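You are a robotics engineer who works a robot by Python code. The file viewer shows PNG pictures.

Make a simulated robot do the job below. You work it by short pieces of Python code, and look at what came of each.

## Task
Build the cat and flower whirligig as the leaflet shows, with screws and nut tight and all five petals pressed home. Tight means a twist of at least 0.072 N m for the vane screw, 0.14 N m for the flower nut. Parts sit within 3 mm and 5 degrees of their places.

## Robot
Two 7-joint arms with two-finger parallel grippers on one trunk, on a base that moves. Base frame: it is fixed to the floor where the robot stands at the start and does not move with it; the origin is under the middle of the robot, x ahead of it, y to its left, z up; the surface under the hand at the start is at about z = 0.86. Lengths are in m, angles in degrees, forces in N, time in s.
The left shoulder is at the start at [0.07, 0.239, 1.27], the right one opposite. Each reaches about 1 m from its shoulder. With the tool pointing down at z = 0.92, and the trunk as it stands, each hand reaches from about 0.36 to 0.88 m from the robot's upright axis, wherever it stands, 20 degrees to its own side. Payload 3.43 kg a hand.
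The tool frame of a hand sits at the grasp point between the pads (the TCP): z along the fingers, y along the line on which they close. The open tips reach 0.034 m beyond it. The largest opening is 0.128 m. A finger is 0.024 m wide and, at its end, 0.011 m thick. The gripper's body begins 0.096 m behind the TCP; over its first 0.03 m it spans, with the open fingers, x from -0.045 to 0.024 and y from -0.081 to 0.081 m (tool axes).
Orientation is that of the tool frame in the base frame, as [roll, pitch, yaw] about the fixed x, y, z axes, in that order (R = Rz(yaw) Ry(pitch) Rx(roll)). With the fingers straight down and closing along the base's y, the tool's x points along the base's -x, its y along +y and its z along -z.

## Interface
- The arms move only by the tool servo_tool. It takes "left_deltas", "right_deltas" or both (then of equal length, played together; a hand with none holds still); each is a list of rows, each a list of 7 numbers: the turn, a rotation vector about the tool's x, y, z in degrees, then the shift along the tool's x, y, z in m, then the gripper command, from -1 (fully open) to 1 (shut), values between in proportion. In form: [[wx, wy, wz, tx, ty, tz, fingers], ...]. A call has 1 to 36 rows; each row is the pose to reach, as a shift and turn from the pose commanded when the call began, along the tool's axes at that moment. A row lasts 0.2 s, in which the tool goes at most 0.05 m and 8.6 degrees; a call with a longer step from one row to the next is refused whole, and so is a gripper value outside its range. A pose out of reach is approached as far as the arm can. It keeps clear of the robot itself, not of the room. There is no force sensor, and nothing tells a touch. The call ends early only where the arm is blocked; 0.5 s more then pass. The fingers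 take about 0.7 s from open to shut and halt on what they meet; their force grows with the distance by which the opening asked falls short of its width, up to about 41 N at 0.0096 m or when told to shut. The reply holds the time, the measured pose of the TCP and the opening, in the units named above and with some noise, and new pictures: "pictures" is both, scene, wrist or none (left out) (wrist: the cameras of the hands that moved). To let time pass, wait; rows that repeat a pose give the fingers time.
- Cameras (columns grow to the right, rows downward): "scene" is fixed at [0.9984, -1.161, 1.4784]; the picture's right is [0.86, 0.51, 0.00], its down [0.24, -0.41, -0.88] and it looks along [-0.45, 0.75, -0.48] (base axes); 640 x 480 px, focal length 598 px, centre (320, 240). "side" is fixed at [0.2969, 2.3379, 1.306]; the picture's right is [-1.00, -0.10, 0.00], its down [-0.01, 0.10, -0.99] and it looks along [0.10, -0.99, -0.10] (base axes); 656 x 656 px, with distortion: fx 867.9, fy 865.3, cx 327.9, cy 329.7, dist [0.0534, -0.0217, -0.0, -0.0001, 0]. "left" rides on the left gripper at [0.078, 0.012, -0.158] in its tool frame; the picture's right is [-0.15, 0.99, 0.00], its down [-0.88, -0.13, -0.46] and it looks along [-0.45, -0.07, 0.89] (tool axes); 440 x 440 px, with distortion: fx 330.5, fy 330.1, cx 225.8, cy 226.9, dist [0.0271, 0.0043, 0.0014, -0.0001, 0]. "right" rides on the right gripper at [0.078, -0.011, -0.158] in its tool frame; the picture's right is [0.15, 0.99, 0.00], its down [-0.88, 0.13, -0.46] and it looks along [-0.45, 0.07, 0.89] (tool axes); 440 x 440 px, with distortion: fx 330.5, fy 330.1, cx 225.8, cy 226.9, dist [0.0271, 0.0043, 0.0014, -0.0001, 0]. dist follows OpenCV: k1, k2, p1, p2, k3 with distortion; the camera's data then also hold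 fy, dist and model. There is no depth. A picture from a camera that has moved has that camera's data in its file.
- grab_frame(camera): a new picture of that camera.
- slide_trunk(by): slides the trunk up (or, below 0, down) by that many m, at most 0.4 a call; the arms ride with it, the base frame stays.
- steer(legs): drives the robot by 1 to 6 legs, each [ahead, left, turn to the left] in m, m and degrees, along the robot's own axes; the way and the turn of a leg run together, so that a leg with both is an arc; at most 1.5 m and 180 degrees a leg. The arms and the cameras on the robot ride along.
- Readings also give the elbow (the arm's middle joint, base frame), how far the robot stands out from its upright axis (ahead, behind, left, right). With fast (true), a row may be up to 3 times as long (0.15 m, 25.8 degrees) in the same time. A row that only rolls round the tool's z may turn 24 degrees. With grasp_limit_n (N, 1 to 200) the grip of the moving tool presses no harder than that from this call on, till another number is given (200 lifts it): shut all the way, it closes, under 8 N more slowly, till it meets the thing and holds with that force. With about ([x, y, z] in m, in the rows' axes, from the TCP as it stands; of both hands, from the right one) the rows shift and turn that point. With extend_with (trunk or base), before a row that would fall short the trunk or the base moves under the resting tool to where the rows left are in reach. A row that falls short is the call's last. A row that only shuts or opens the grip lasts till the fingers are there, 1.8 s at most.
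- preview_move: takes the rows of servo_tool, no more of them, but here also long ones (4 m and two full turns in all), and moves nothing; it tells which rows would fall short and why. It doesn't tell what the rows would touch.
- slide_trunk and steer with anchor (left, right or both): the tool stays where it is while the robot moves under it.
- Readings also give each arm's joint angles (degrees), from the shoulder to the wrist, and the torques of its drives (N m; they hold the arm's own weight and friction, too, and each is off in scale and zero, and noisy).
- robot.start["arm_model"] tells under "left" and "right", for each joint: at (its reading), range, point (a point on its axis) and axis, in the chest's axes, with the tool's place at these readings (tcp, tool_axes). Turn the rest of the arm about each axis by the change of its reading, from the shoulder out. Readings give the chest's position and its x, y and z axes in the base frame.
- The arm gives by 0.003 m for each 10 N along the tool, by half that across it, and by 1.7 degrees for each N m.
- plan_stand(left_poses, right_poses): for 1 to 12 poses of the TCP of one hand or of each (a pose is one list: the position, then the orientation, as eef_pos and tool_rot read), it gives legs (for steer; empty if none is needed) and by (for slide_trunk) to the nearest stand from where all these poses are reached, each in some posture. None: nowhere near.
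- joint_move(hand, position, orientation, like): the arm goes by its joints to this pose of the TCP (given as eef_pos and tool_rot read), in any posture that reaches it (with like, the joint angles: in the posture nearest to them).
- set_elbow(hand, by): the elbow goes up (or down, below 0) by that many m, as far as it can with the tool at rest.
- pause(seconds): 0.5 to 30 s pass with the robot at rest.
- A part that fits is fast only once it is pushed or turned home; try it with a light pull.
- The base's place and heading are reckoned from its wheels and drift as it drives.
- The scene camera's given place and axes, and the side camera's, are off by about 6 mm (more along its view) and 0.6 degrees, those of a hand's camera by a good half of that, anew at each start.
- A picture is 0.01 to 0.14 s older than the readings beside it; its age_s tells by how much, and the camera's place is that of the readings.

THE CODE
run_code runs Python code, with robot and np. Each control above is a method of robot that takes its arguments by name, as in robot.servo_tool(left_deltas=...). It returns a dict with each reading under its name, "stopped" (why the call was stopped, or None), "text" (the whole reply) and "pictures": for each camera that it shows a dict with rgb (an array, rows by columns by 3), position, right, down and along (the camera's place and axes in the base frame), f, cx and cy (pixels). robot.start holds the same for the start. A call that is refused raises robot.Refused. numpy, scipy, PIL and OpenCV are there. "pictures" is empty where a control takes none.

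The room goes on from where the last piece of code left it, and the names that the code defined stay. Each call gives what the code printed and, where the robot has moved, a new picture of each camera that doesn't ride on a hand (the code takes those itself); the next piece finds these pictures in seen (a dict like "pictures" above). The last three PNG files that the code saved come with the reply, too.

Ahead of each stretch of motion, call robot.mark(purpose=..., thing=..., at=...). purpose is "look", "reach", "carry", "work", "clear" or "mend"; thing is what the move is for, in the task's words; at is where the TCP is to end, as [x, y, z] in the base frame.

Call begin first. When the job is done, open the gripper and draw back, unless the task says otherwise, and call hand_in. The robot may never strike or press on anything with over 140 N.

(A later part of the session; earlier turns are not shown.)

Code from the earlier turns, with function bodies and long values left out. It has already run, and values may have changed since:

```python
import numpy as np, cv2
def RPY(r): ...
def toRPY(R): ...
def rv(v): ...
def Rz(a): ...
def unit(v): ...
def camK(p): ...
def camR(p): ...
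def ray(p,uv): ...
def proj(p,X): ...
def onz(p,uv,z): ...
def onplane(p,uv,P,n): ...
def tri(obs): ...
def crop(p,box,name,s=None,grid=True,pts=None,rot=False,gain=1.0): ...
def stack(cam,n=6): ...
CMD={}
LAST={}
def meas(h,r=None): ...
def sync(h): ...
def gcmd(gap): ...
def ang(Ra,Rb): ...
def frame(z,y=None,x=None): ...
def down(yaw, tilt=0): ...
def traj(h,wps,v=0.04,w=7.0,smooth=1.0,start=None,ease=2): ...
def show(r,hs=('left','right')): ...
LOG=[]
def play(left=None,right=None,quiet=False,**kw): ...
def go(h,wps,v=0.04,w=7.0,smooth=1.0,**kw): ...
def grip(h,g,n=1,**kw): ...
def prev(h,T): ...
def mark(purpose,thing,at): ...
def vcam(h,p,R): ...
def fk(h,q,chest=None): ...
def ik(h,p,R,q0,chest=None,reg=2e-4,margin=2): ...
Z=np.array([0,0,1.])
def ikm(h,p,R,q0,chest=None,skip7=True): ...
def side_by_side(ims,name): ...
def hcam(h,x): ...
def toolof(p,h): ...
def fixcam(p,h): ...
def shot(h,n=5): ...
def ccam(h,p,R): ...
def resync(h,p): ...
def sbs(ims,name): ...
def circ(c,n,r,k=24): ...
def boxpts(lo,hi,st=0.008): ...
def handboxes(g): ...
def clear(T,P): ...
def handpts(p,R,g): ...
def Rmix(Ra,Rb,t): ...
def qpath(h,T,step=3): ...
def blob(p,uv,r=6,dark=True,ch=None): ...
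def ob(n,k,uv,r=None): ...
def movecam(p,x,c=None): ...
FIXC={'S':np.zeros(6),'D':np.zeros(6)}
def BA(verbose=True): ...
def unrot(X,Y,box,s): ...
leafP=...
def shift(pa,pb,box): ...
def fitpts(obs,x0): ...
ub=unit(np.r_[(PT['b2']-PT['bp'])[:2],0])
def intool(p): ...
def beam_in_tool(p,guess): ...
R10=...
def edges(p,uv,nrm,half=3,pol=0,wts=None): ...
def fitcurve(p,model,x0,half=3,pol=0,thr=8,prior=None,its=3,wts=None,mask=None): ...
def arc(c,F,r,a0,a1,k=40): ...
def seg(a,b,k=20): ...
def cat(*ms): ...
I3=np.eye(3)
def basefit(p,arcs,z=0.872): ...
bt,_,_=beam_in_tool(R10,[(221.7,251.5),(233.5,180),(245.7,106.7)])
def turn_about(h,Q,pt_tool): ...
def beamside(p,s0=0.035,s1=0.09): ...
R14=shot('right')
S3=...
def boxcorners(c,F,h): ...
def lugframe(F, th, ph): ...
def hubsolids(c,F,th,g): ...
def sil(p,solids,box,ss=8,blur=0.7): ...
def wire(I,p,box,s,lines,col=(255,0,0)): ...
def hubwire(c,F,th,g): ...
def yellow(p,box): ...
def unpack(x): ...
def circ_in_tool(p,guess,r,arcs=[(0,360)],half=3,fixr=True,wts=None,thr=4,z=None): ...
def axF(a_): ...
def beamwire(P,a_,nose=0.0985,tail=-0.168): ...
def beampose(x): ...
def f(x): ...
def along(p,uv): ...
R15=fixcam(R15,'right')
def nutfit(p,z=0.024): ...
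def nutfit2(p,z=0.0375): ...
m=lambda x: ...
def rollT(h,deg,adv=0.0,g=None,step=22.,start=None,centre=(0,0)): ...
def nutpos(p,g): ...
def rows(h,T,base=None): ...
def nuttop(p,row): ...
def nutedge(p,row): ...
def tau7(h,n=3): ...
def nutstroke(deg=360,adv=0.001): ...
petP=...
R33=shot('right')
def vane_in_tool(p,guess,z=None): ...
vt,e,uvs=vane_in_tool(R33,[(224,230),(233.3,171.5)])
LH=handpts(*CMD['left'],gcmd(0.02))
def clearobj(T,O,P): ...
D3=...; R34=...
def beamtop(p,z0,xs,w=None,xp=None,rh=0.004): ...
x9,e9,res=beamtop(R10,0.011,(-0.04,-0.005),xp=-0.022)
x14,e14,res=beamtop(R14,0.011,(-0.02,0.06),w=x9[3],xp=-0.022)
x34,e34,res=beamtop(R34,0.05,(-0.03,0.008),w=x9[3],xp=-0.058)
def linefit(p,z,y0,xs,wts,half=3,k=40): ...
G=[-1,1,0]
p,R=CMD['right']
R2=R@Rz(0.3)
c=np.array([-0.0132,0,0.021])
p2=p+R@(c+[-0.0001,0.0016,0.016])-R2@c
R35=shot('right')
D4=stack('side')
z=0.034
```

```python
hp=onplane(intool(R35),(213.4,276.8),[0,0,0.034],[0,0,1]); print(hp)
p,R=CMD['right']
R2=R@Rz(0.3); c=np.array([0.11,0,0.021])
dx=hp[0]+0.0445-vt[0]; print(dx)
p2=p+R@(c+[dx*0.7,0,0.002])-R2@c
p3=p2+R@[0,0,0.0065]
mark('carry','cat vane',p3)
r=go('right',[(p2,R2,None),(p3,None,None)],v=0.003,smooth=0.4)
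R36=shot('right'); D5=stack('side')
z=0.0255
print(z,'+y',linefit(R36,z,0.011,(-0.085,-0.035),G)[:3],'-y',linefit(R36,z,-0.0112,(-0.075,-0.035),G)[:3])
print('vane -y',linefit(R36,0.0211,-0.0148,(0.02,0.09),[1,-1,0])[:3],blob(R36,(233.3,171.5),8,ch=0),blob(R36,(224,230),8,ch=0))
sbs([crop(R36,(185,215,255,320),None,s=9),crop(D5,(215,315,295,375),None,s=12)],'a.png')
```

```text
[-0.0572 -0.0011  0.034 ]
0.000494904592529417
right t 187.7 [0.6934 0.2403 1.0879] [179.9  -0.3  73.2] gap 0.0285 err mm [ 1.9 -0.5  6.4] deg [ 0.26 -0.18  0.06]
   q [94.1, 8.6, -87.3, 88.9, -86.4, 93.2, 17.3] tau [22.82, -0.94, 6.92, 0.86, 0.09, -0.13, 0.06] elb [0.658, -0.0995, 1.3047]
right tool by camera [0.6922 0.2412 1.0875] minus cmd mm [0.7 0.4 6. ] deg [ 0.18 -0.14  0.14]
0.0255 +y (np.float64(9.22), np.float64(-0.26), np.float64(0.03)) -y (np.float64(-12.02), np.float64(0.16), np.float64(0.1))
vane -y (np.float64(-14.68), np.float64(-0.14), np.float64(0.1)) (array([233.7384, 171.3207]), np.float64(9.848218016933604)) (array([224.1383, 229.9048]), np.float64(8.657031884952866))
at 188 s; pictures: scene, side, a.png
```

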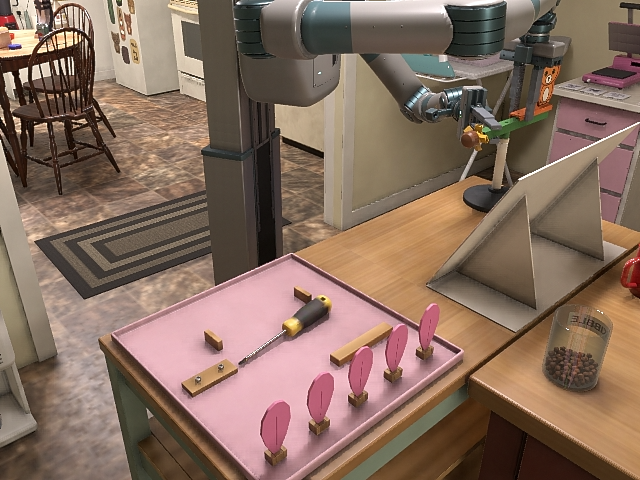

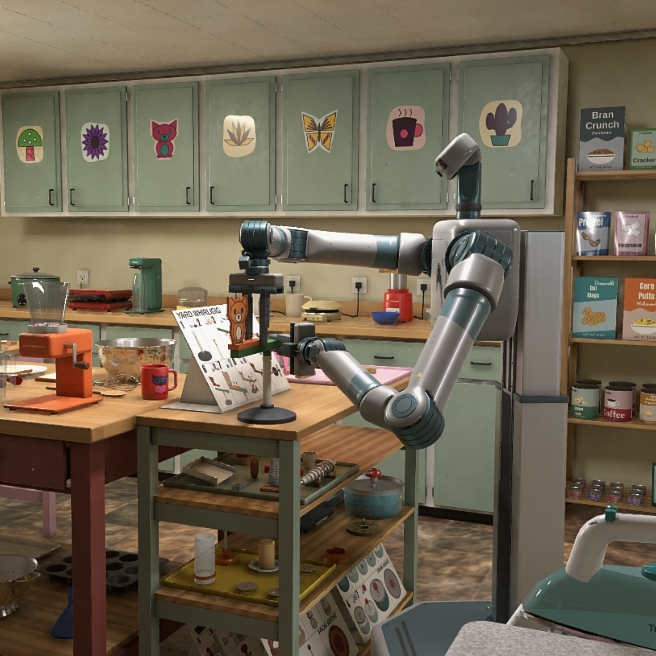

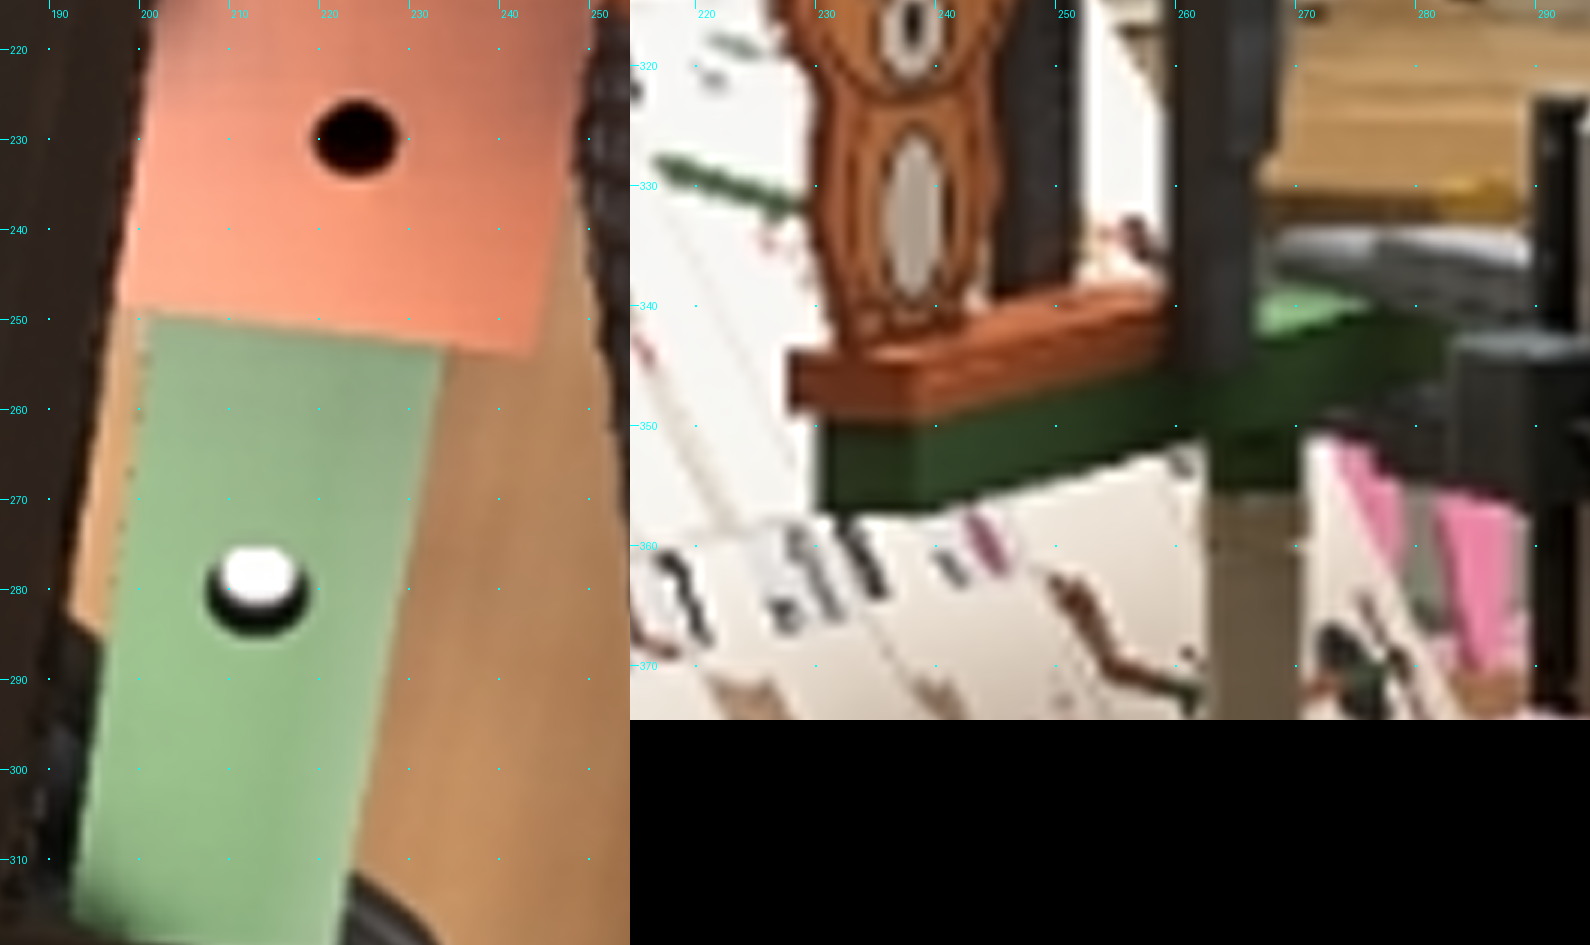

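```python
p,R=CMD['right']
p2=p+R@[0,-0.0002,-0.005]; p3=p+R@[0,-0.0013,-0.0055]
mark('mend','cat vane',p3)
r=play(right=[(p+R@[0,0,-0.003],R,1),(p2,R,1),(p3,R,1)])
R37=shot('right'); D6=stack('side')
z=0.0325
print(z,'+y',linefit(R37,z,0.011,(-0.085,-0.035),G)[:3],'-y',linefit(R37,z,-0.0112,(-0.075,-0.035),G)[:3])
print(np.round(D6['rgb'][344:348,225:232,2].mean(0)),np.round(D6['rgb'][351:356,227:234,2].mean(0)))
sbs([crop(R37,(185,215,255,320),None,s=9),crop(D6,(215,315,295,375),None,s=12)],'a.png')
```

```text
right t 188.5 [0.6915 0.2421 1.0882] [179.9  -0.4  73.1] gap 0.0285 err mm [1.2 0.9 1.2] deg [ 0.35 -0.21 -0.04]
   q [94.1, 8.6, -87.3, 89.2, -86.4, 93.1, 17.7] tau [27.8, -0.54, 10.0, -0.06, 0.0, -0.04, 0.12] elb [0.658, -0.0995, 1.3047]
right tool by camera [0.6921 0.2415 1.087 ] minus cmd mm [ 1.9  0.3 -0. ] deg [ 0.21 -0.23  0.08]
0.0325 +y (np.float64(11.46), np.float64(-0.39), np.float64(0.09)) -y (np.float64(-10.71), np.float64(-0.5), np.float64(0.1))
[238. 242. 239. 149.  48.  47.  43.] [236. 233. 237. 184.  54.  25.  27.]
at 189 s; pictures: scene, side, a.png
```

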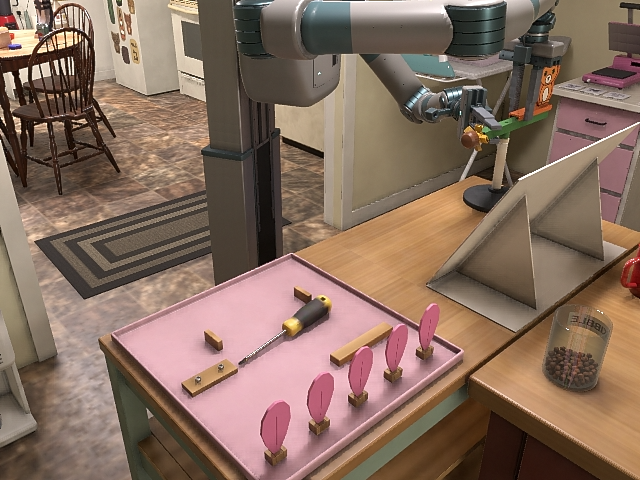

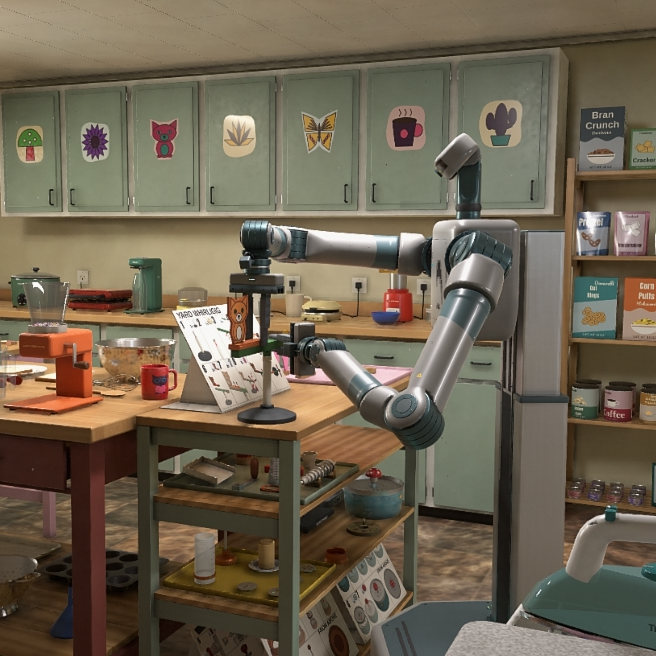

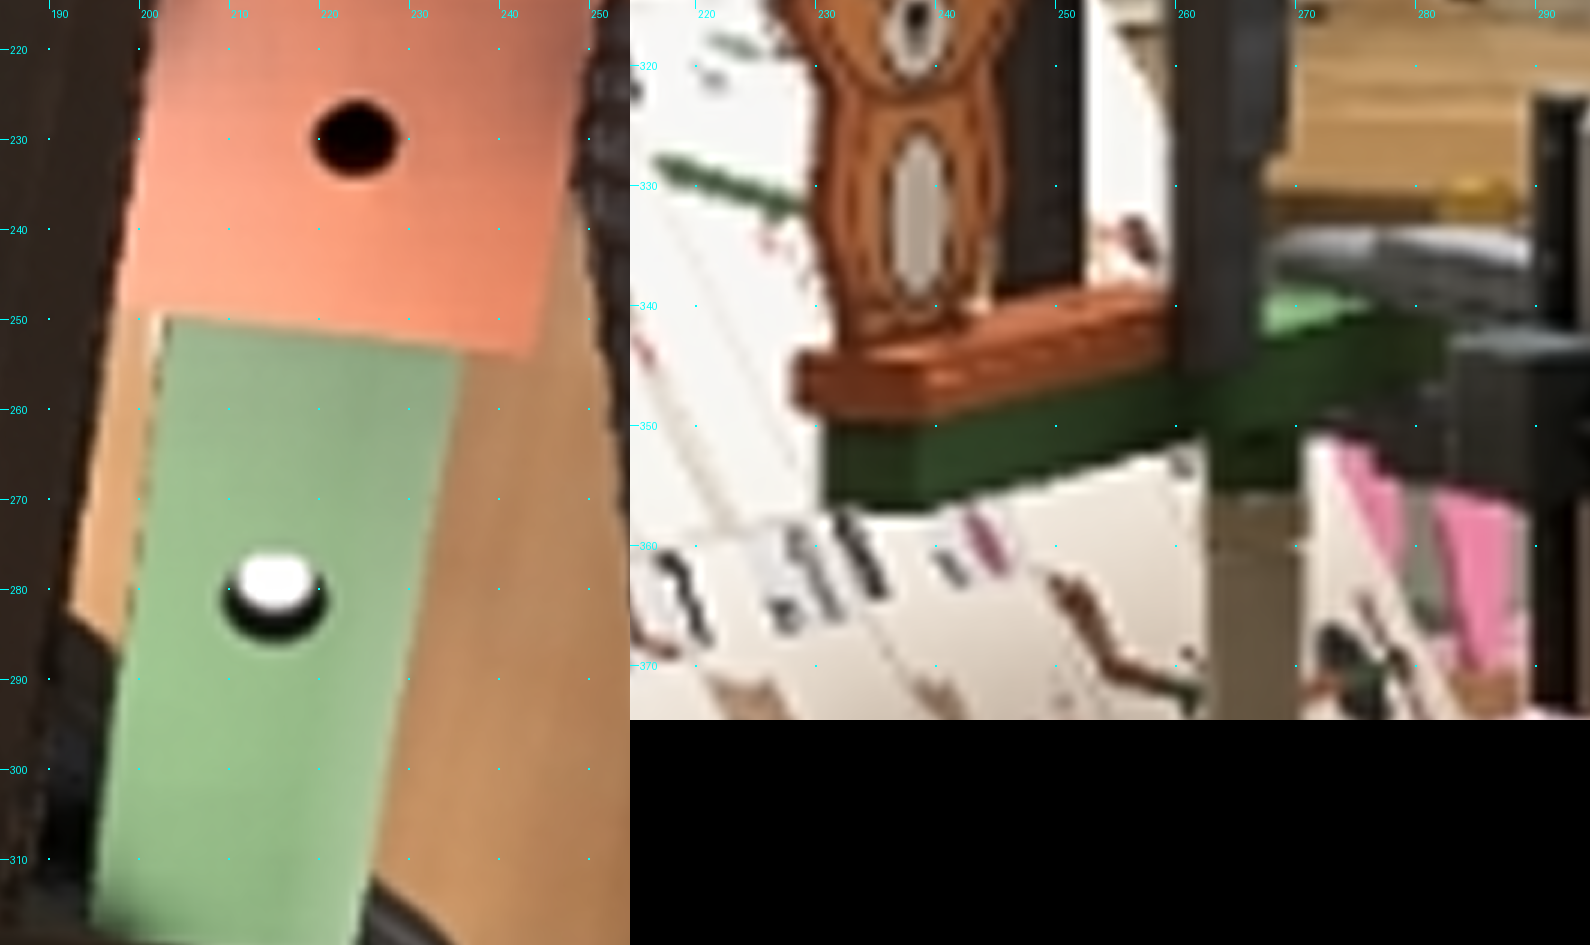

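```python
for z in (0.030,0.0315): print(onplane(intool(R37),(215.2,281.2),[0,0,z],[0,0,1]))
p,R=CMD['right']
R2=R@Rz(-0.3); c=np.array([-0.028,0,0.021])
p2=p+R@(c+[0,0,0.0003])-R2@c
p3=p2+R@[0,0,0.004]
mark('carry','cat vane',p3)
r=play(right=[(p2,R2,1),(p2+R@[0,0,0.001],R2,1),(p2+R@[0,0,0.0025],R2,1),(p3,R2,1)])
R38=shot('right'); D7=stack('side')
z=0.027
print(z,'+y',linefit(R38,z,0.011,(-0.085,-0.035),G)[:3],'-y',linefit(R38,z,-0.0112,(-0.075,-0.035),G)[:3])
print(blob(R38,(233.3,171.5),8,ch=0),blob(R38,(224,230),8,ch=0))
sbs([crop(R38,(185,215,255,320),None,s=9),crop(D7,(215,315,295,375),None,s=12)],'a.png')
```

```text
[-0.0578  0.0004  0.03  ]
[-0.0589  0.0005  0.0315]
right t 189.6 [0.6919 0.242  1.0848] [180.   -0.3  73.1] gap 0.0285 err mm [1.8 0.7 2.1] deg [ 0.29 -0.09 -0.34]
   q [93.9, 8.5, -87.4, 89.3, -86.6, 93.0, 17.7] tau [27.77, -0.35, 9.77, -0.28, -0.29, -0.18, 0.01] elb [0.6598, -0.0969, 1.3022]
right tool by camera [0.691  0.2411 1.0845] minus cmd mm [ 0.9 -0.1  1.8] deg [ 0.17 -0.18 -0.28]
0.027 +y (np.float64(11.3), np.float64(-0.3), np.float64(0.1)) -y (np.float64(-10.62), np.float64(-0.32), np.float64(0.1))
(array([233.8415, 171.2824]), np.float64(9.98357163745761)) (array([224.1314, 229.9508]), np.float64(8.663170261273015))
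at 190 s; pictures: scene, side, a.png
```

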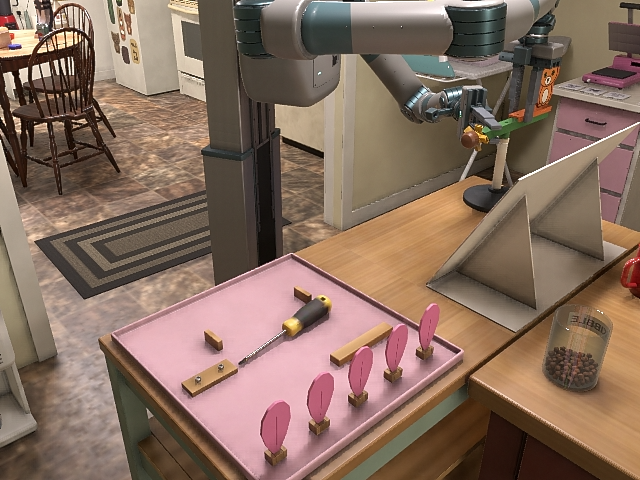

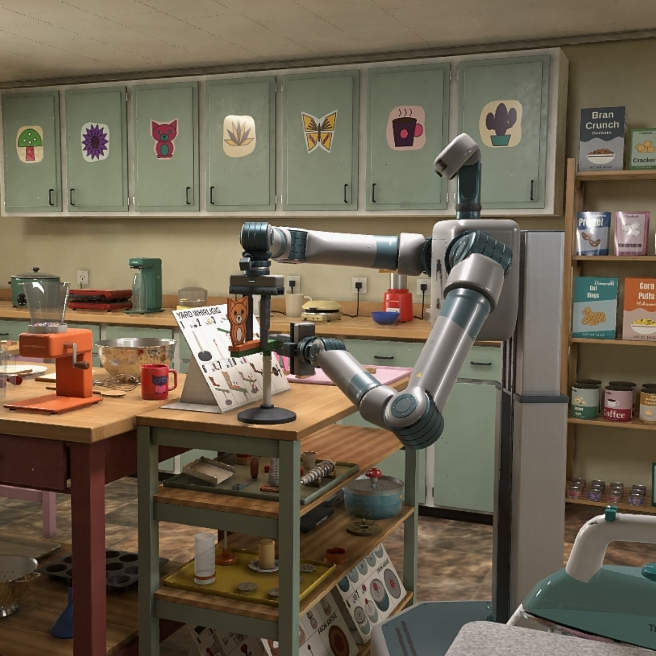

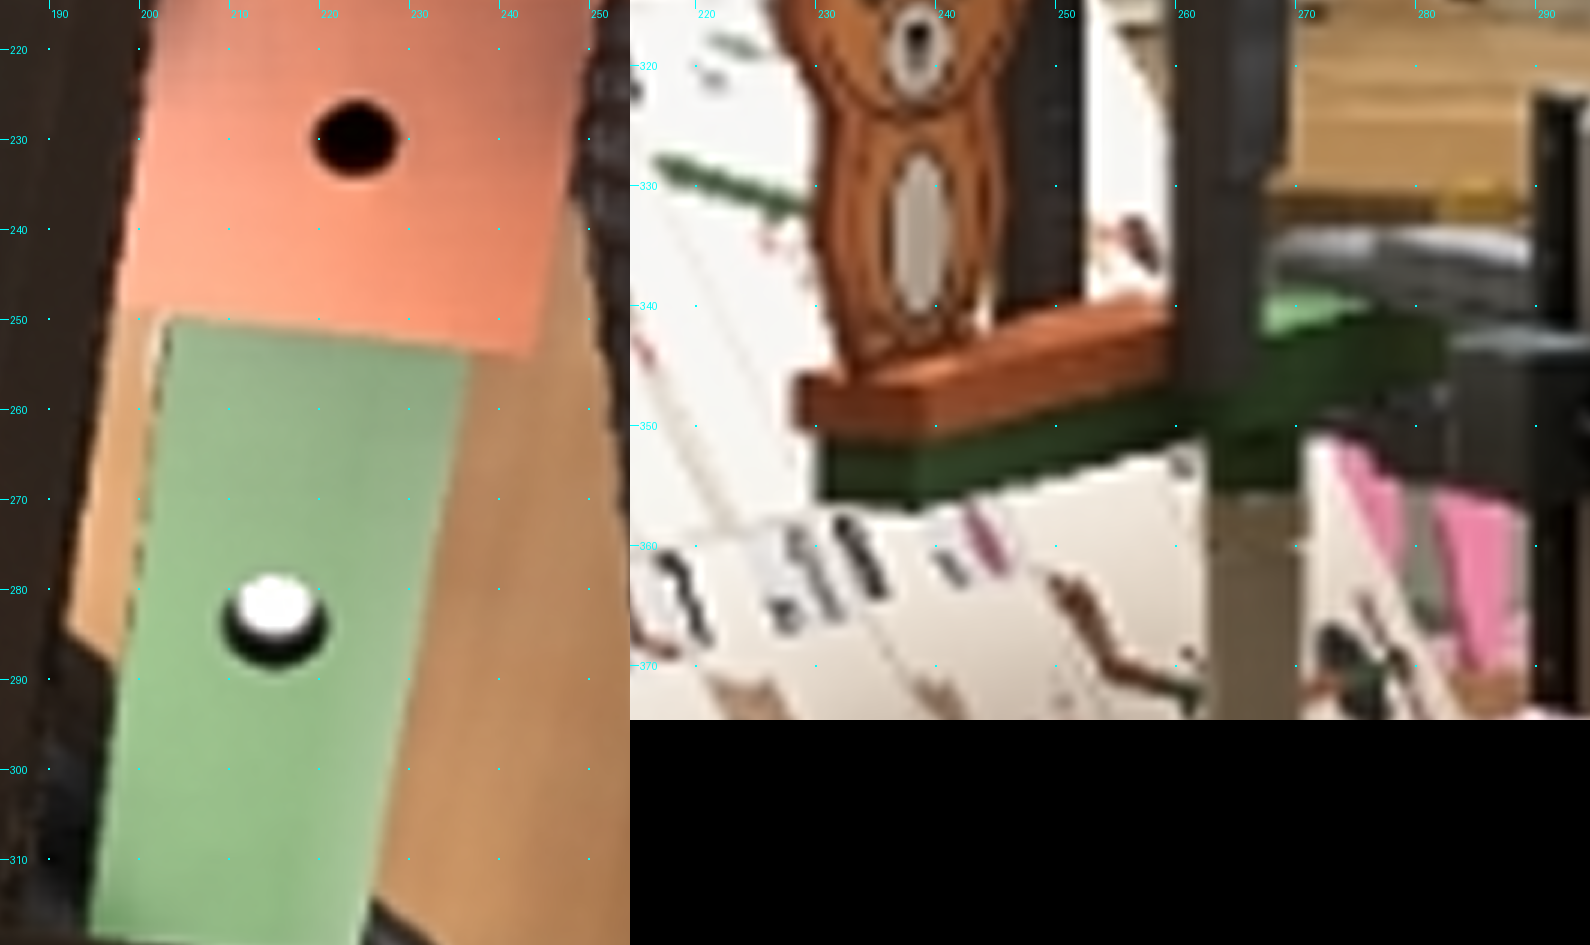

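```python
p,R=CMD['right']
p3=p+R@[0,0,0.0045]
mark('carry','cat vane',p3)
r=play(right=[(p+R@[0,0,0.0015],R,1),(p+R@[0,0,0.003],R,1),(p3,R,1)])
R39=shot('right'); D8=stack('side')
z=0.024
print(z,'+y',linefit(R39,z,0.011,(-0.085,-0.035),G)[:3],'-y',linefit(R39,z,-0.0112,(-0.075,-0.035),G)[:3])
print(blob(R39,(233.3,171.5),8,ch=0),blob(R39,(224,230),8,ch=0))
sbs([crop(R39,(185,215,255,320),None,s=9),crop(D8,(215,315,295,375),None,s=12)],'a.png')
sbs([crop(R39,(222,160,246,184),None,s=30,gain=4),crop(R39,(212,218,236,242),None,s=30,gain=4)],'b.png')
```

```text
right t 190.6 [0.6917 0.2414 1.0807] [179.7  -0.6  73.1] gap 0.0285 err mm [1.6 0.1 2.5] deg [ 0.49 -0.46 -0.34]
   q [93.5, 8.8, -87.6, 89.8, -87.1, 92.5, 17.9] tau [26.22, -0.53, 9.43, 0.97, 0.38, 0.12, 0.1] elb [0.659, -0.1003, 1.3004]
right tool by camera [0.691  0.2404 1.0813] minus cmd mm [ 0.9 -0.8  3.1] deg [ 0.39 -0.32 -0.23]
0.024 +y (np.float64(11.53), np.float64(-0.37), np.float64(0.1)) -y (np.float64(-10.56), np.float64(-0.42), np.float64(0.1))
(array([233.8048, 171.3799]), np.float64(9.912660567933166)) (array([224.152 , 229.9439]), np.float64(8.656051088434296))
at 191 s; pictures: scene, side, a.png, b.png
```

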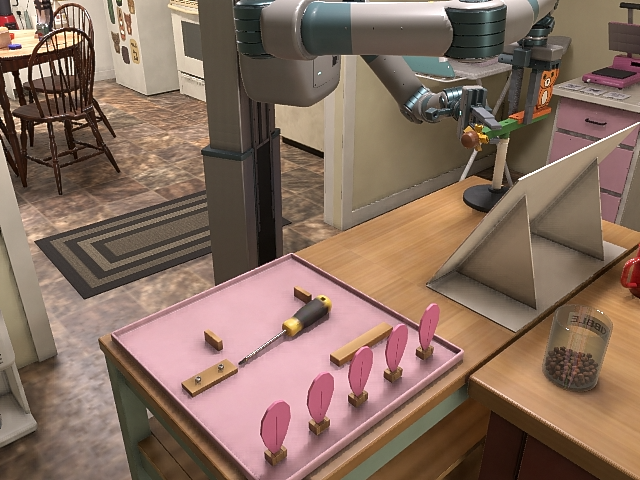

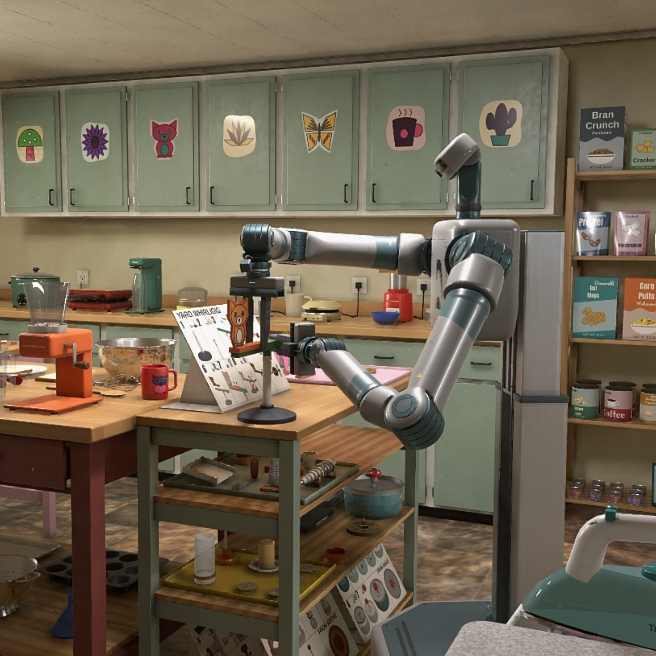

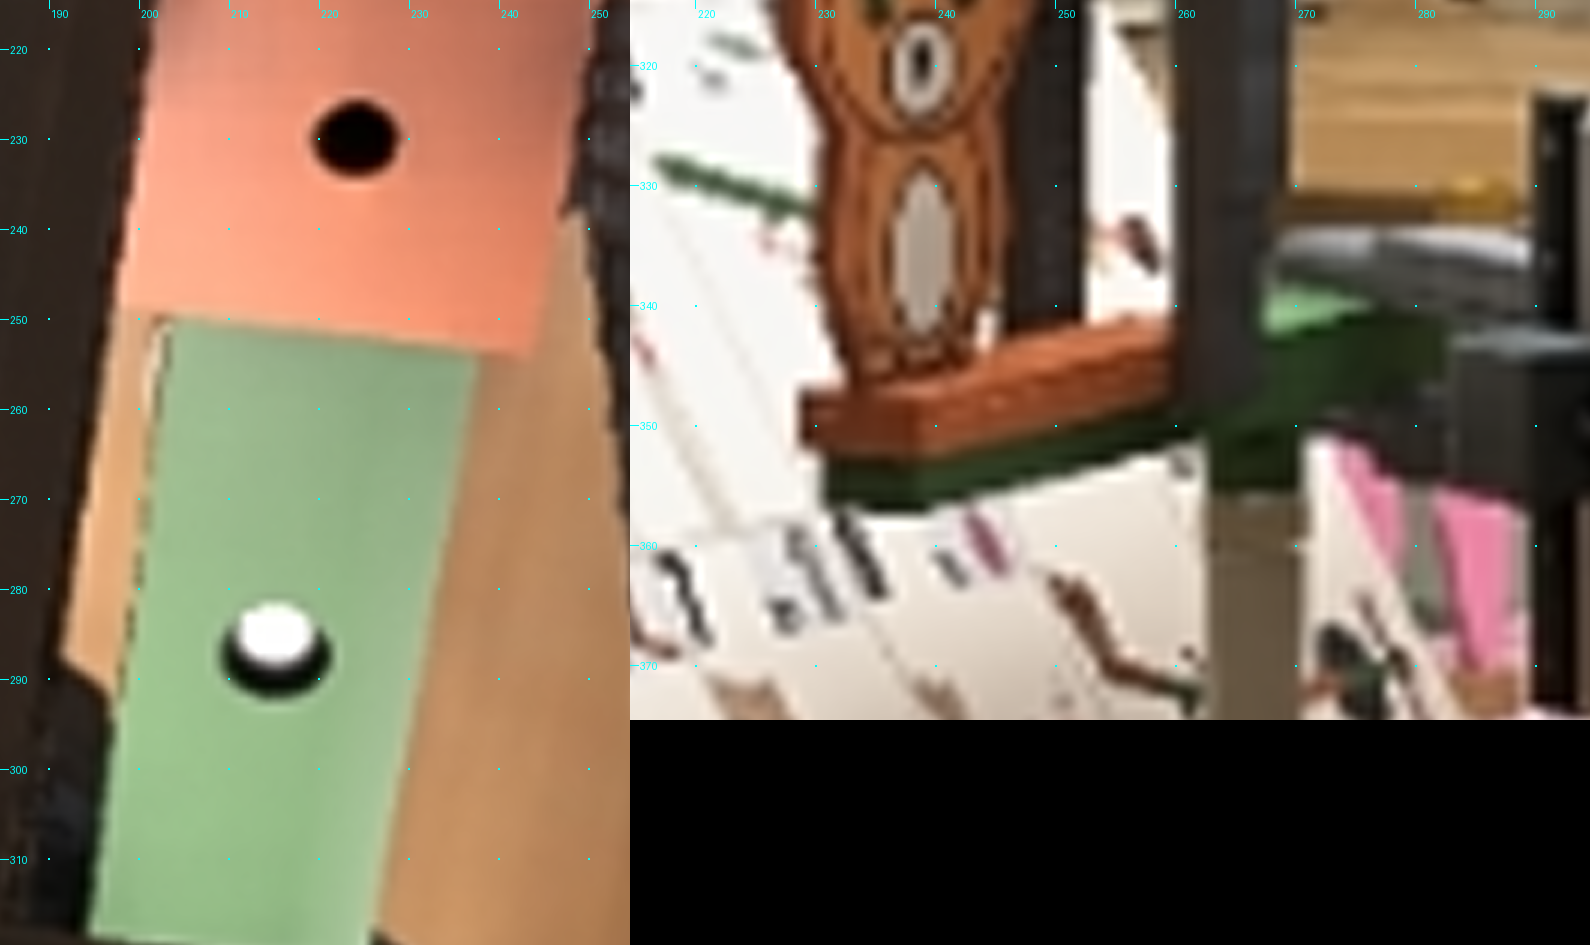

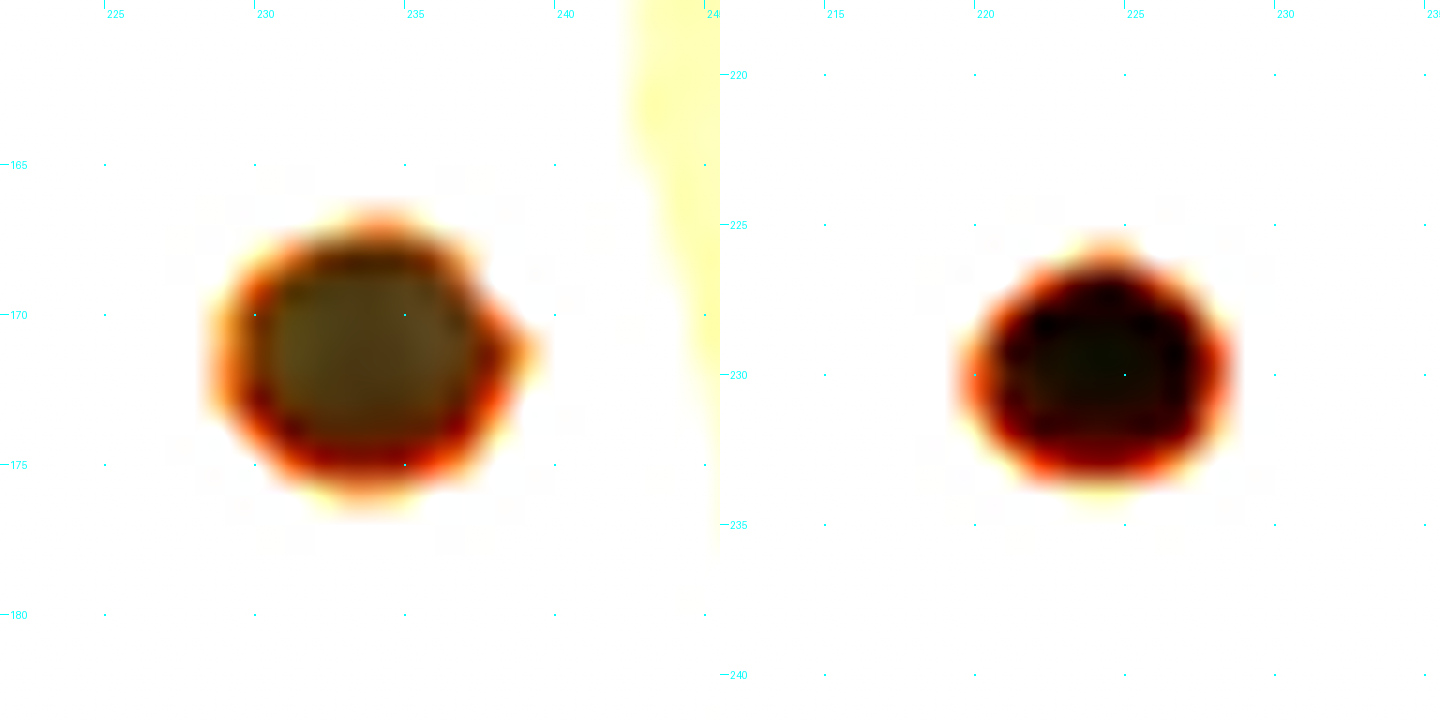

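```python
t=intool(R39)
vt39=vane_in_tool(R39,[(224,230),(233.3,171.5)]);print(vt39)
m=lambda x,z=0.0241:arc([x[0],x[1],z],I3,x[2],95,265,30)
for z in (0.0235,0.0241,0.025):
    x,e,res=fitcurve(t,lambda x:m(x,z),[-0.058,0.0004,0.004],half=2,thr=3,prior=lambda x:[(x[2]-0.004)*5000]); print(z,x,res,'b1-v1 mm',(x[0]+0.0445-vt[0])*1e3)
x,e,res=fitcurve(intool(R10),lambda x:m(x,0.011),[-0.022,0.0,0.004],half=2,thr=3,prior=lambda x:[(x[2]-0.004)*5000]); print('R10 check',x,bt)
print(linefit(R10,0.011,0.011,(0.02,0.08),G)[:3],linefit(R10,0.011,-0.011,(0.02,0.08),G)[:3],linefit(R10,0.011,0.011,(-0.06,-0.035),G)[:3],linefit(R10,0.011,-0.011,(-0.06,-0.035),G)[:3])
```

```text
(array([-0.0127, -0.    ,  0.0205, -0.0835]), array([0., 0., 0., 0.]), [array([224.152 , 229.9439]), array([233.8048, 171.3799])])
0.0235 [-0.058   0.0005  0.004 ] 0.003115947257337913 b1-v1 mm -0.2964052064915266
0.0241 [-0.0584  0.0006  0.004 ] 0.0897468954270321 b1-v1 mm -0.7598042058999197
0.025 [-0.0591  0.0007  0.004 ] 0.09424954955493946 b1-v1 mm -1.4651638815859365
R10 check [-0.0222 -0.0001  0.004 ] [-0.0221 -0.      0.0111  0.1198 -0.0546]
(np.float64(10.86), np.float64(-0.04), np.float64(0.1)) (np.float64(-11.11), np.float64(-0.13), np.float64(0.1)) (np.float64(10.9), np.float64(-0.08), np.float64(0.09)) (np.float64(-8.95), np.float64(-1.99), np.float64(0.14))
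at 191 s; pictures: none, as the robot has not moved
```

```python
p,R=CMD['right']
p3=p+R@[-0.0008,0.0001,-0.0006]
mark('carry','cat vane',p3)
r=play(right=[(p3,R,1)])
R40=shot('right'); t=intool(R40)
x,e,res=fitcurve(t,lambda x:m(x,0.0241),[-0.058,0.0004,0.004],half=2,thr=3,prior=lambda x:[(x[2]-0.004)*5000]); print(x,res,'b1-v1 mm',(x[0]+0.0445-vt[0])*1e3)
print(linefit(R40,0.024,0.011,(-0.085,-0.035),G)[:3],linefit(R40,0.024,-0.0112,(-0.075,-0.035),G)[:3],vane_in_tool(R40,[(224,230),(233.3,171.5)]))
```

```text
right t 190.8 [0.6917 0.2414 1.0807] [179.7  -0.5  73.1] gap 0.0285 err mm [1.7 0.9 1.9] deg [ 0.39 -0.43 -0.34]
   q [93.5, 8.7, -87.6, 89.8, -87.1, 92.5, 17.9] tau [26.57, -0.78, 9.35, 0.72, 0.44, 0.09, 0.15] elb [0.659, -0.1003, 1.3004]
right tool by camera [0.691  0.2404 1.0812] minus cmd mm [ 1.  -0.   2.4] deg [ 0.36 -0.33 -0.23]
[-0.0587  0.0006  0.004 ] 0.008279834790062696 b1-v1 mm -1.0016077722152743
(np.float64(11.6), np.float64(-0.38), np.float64(0.09)) (np.float64(-10.53), np.float64(-0.44), np.float64(0.1)) (array([-0.0128,  0.    ,  0.0205, -0.069 ]), array([0., 0., 0., 0.]), [array([224.1618, 229.9508]), array([233.8303, 171.4017])])
at 191 s; pictures: scene, side
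```

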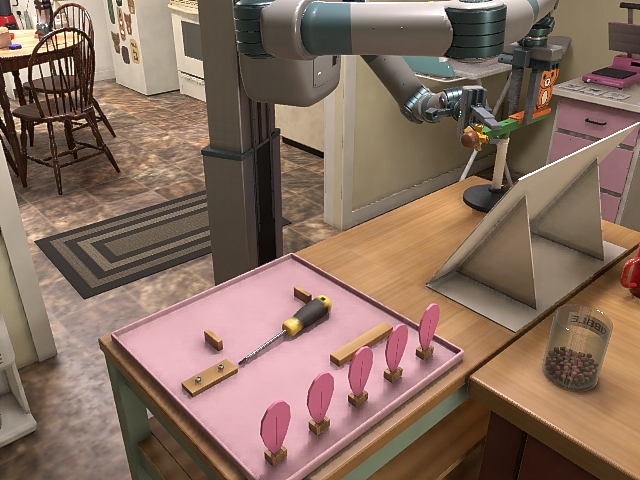

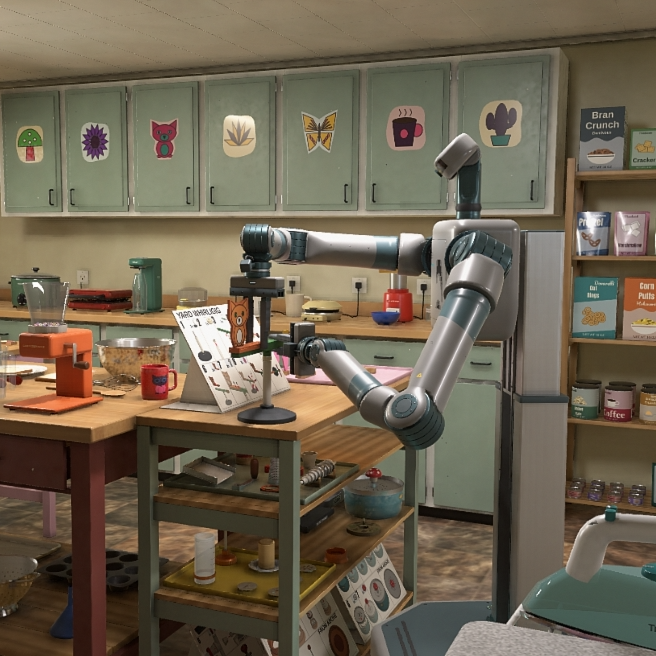

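```python
def settle(s=0.5,hs=('right',)):
    r=robot.pause(seconds=s); LAST['r']=r; LOG.append({k:v for k,v in r.items() if k!='pictures'}); show(r,hs); return r
settle()
R40=shot('right'); t=intool(R40)
x,e,res=fitcurve(t,lambda x:m(x,0.0241),[-0.058,0.0004,0.004],half=2,thr=3,prior=lambda x:[(x[2]-0.004)*5000]); print(x,res,'b1-v1 mm',(x[0]+0.0445-vt[0])*1e3)
print(linefit(R40,0.024,0.011,(-0.085,-0.035),G)[:3],linefit(R40,0.024,-0.0112,(-0.075,-0.035),G)[:3],vane_in_tool(R40,[(224,230),(233.3,171.5)]))
print(shift(R39,R40,(203,275,228,298)))
```

```text
right t 191.3 [0.6916 0.2414 1.0807] [179.7  -0.5  73.1] gap 0.0285 err mm [1.6 0.9 1.9] deg [ 0.39 -0.43 -0.34]
   q [93.5, 8.7, -87.6, 89.7, -87.1, 92.5, 17.9] tau [26.02, -1.24, 9.15, 0.64, 0.36, 0.04, 0.1] elb [0.659, -0.1003, 1.3004]
right tool by camera [0.6909 0.2404 1.0813] minus cmd mm [ 0.9 -0.   2.5] deg [ 0.35 -0.33 -0.22]
[-0.0587  0.0006  0.004 ] 0.005560649316395273 b1-v1 mm -0.9965026584195184
(np.float64(11.59), np.float64(-0.36), np.float64(0.09)) (np.float64(-10.53), np.float64(-0.45), np.float64(0.1)) (array([-0.0127,  0.    ,  0.0205, -0.0767]), array([0., 0., 0., 0.]), [array([224.1567, 229.9471]), array([233.8179, 171.3829])])
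(array([0.0848, 0.2306], dtype=float32), 0.971542893585939)
at 191 s; pictures: scene, side
```

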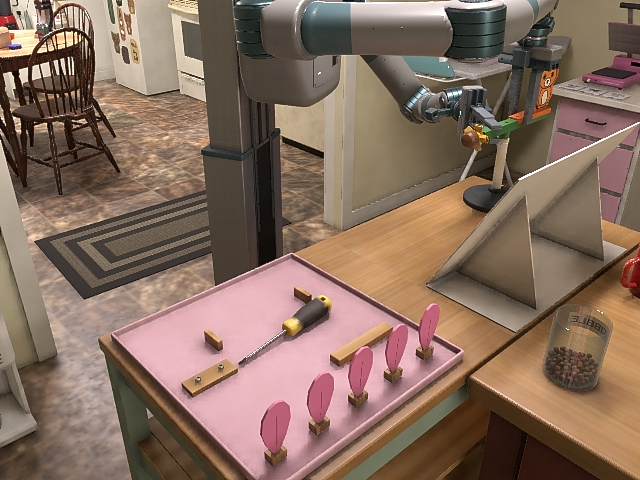

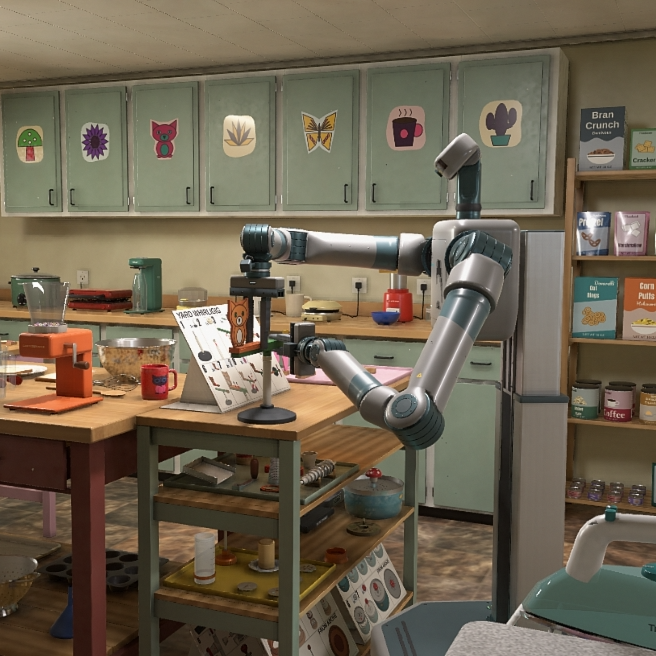

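```python
p,R=CMD['right']
p3=p+R@[-0.0012,0.0,-0.0005]
mark('carry','cat vane',p3)
r=play(right=[(p3,R,1)]*3)
R41=shot('right'); t=intool(R41)
x,e,res=fitcurve(t,lambda x:m(x,0.0241),[-0.058,0.0004,0.004],half=2,thr=3,prior=lambda x:[(x[2]-0.004)*5000]); print(x,res,'b1-v1 mm',(x[0]+0.0445-vt[0])*1e3)
print(linefit(R41,0.024,0.011,(-0.085,-0.035),G)[:3],linefit(R41,0.024,-0.0112,(-0.075,-0.035),G)[:3],vane_in_tool(R41,[(224,230),(233.3,171.5)]))
print(shift(R39,R41,(203,275,228,298)))
```

```text
right t 192.0 [0.6912 0.2406 1.0804] [179.8  -0.6  73.1] gap 0.0285 err mm [1.5 1.3 1.1] deg [ 0.52 -0.36 -0.34]
   q [93.5, 8.9, -87.6, 89.9, -87.0, 92.5, 17.9] tau [26.82, 0.43, 10.03, 0.91, -0.02, 0.12, 0.09] elb [0.6603, -0.0994, 1.3002]
right tool by camera [0.6907 0.2399 1.0815] minus cmd mm [1.1 0.6 2.2] deg [ 0.4  -0.32 -0.26]
[-0.0578  0.0006  0.004 ] 0.013573937385914805 b1-v1 mm -0.10313899680203416
(np.float64(11.52), np.float64(-0.35), np.float64(0.09)) (np.float64(-10.59), np.float64(-0.3), np.float64(0.1)) (array([-0.0126, -0.    ,  0.0201,  0.0057]), array([ 0., -0.,  0.,  0.]), [array([224.1362, 229.9442]), array([233.9107, 171.2718])])
(array([ 0.1692, -0.8931], dtype=float32), 0.9897310905391474)
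at 192 s; pictures: scene, side
```

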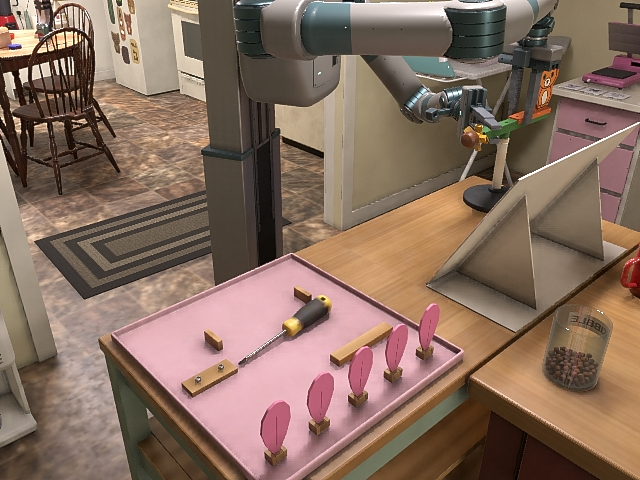

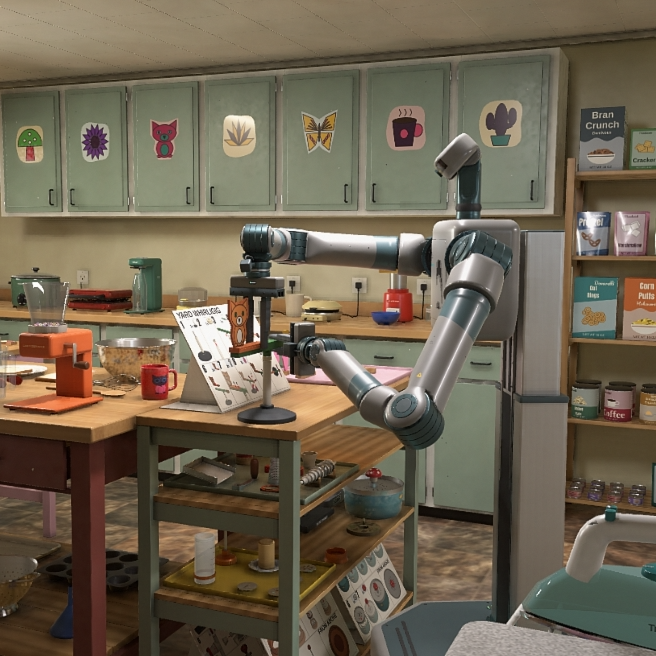

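```python
VANE=dict(cmd=CMD['right'][0].copy(),R=CMD['right'][1].copy(),tp=R41['tp'].copy(),tR=R41['tR'].copy())
V1=R41['tp']+R41['tR']@np.array([-0.013,0,0.021]); V2=R41['tp']+R41['tR']@np.array([-0.013+0.0368,0,0.021]); print(V1,V2)
Sx=movecam(S3,FIXC['S'])
s1,e=tri([(Sx,(197.5,377.7)),(fixcam(R15,'right'),(371.3,231.3))]); print(s1,e)
s2=onz(Sx,(220.3,366.1),s1[2]); print(s2)
mark('clear','cat vane',CMD['right'][0]+[0,0,0.11])
grip('right',gcmd(0.042),n=2,quiet=True)
R42=shot('right'); print(vane_in_tool(R42,[(224,230),(233.3,171.5)])[0])
p0,R0_=CMD['right']; Rs=down(-70); ps=np.r_[s2[:2],0.965]
T=traj('right',[(p0+[0,0,0.125],None,None,0.75),(np.array([0.60,-0.10,1.19]),down(-90),gcmd(0.03)),(ps+[0.01,0.05,0.07],Rs,gcmd(0.022)),(ps,Rs,None,0.7)],v=0.043,smooth=1.2)
catA=np.vstack([V1+ub*s+Z*z for s in np.arange(0.06,0.151,0.008) for z in np.arange(0,0.117,0.008)])
print(len(T),clear(T,leafP),clear(T,LH),clear(T,catA),clear(T,petP))
pv=prev('right',T)
if 'every row' in pv['text']:
    mark('reach','vane screw',ps)
    r=play(right=T); R43=shot('right'); S5=stack('scene')
    crop(R43,(160,120,300,260),'a.png',s=8)
    crop(S5,(175,345,245,400),'b.png',s=16)
```

```text
[0.6871 0.2276 1.0604] [0.6977 0.2628 1.0607]
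[ 0.4955 -0.6856  0.8802] [[-0.5, 0.0], [0.7, -0.6]]
[ 0.5081 -0.6483  0.8802]
right tool by camera [0.6903 0.2391 1.0791] minus cmd mm [ 0.6 -0.2 -0.2] deg [ 0.5  -0.09  0.23]
[-0.0121  0.0002  0.0195  0.4689]
31 (np.float64(0.1806), 0, 'f1') (np.float64(0.0183), 0, 'f2b') (np.float64(0.0245), 0, 'body') (np.float64(0.1276), 30, 'body')
every row is in reach
right t 200.2 [ 0.5092 -0.6472  0.9639] [179.7  -0.2 110. ] gap 0.0226 err mm [ 1.1  1.1 -1.1] deg [ 0.29 -0.21 -0.  ]
   q [90.3, 110.6, -100.8, 92.3, -90.3, 79.2, -118.4] tau [-0.34, 0.39, 10.5, 0.88, -0.27, 0.08, 0.11] elb [0.1831, -0.5645, 1.2641]
right tool by camera [ 0.509  -0.6476  0.9643] minus cmd mm [ 0.8  0.7 -0.7] deg [ 0.24 -0.21  0.13]
at 200 s; pictures: scene, side, a.png, b.png
```

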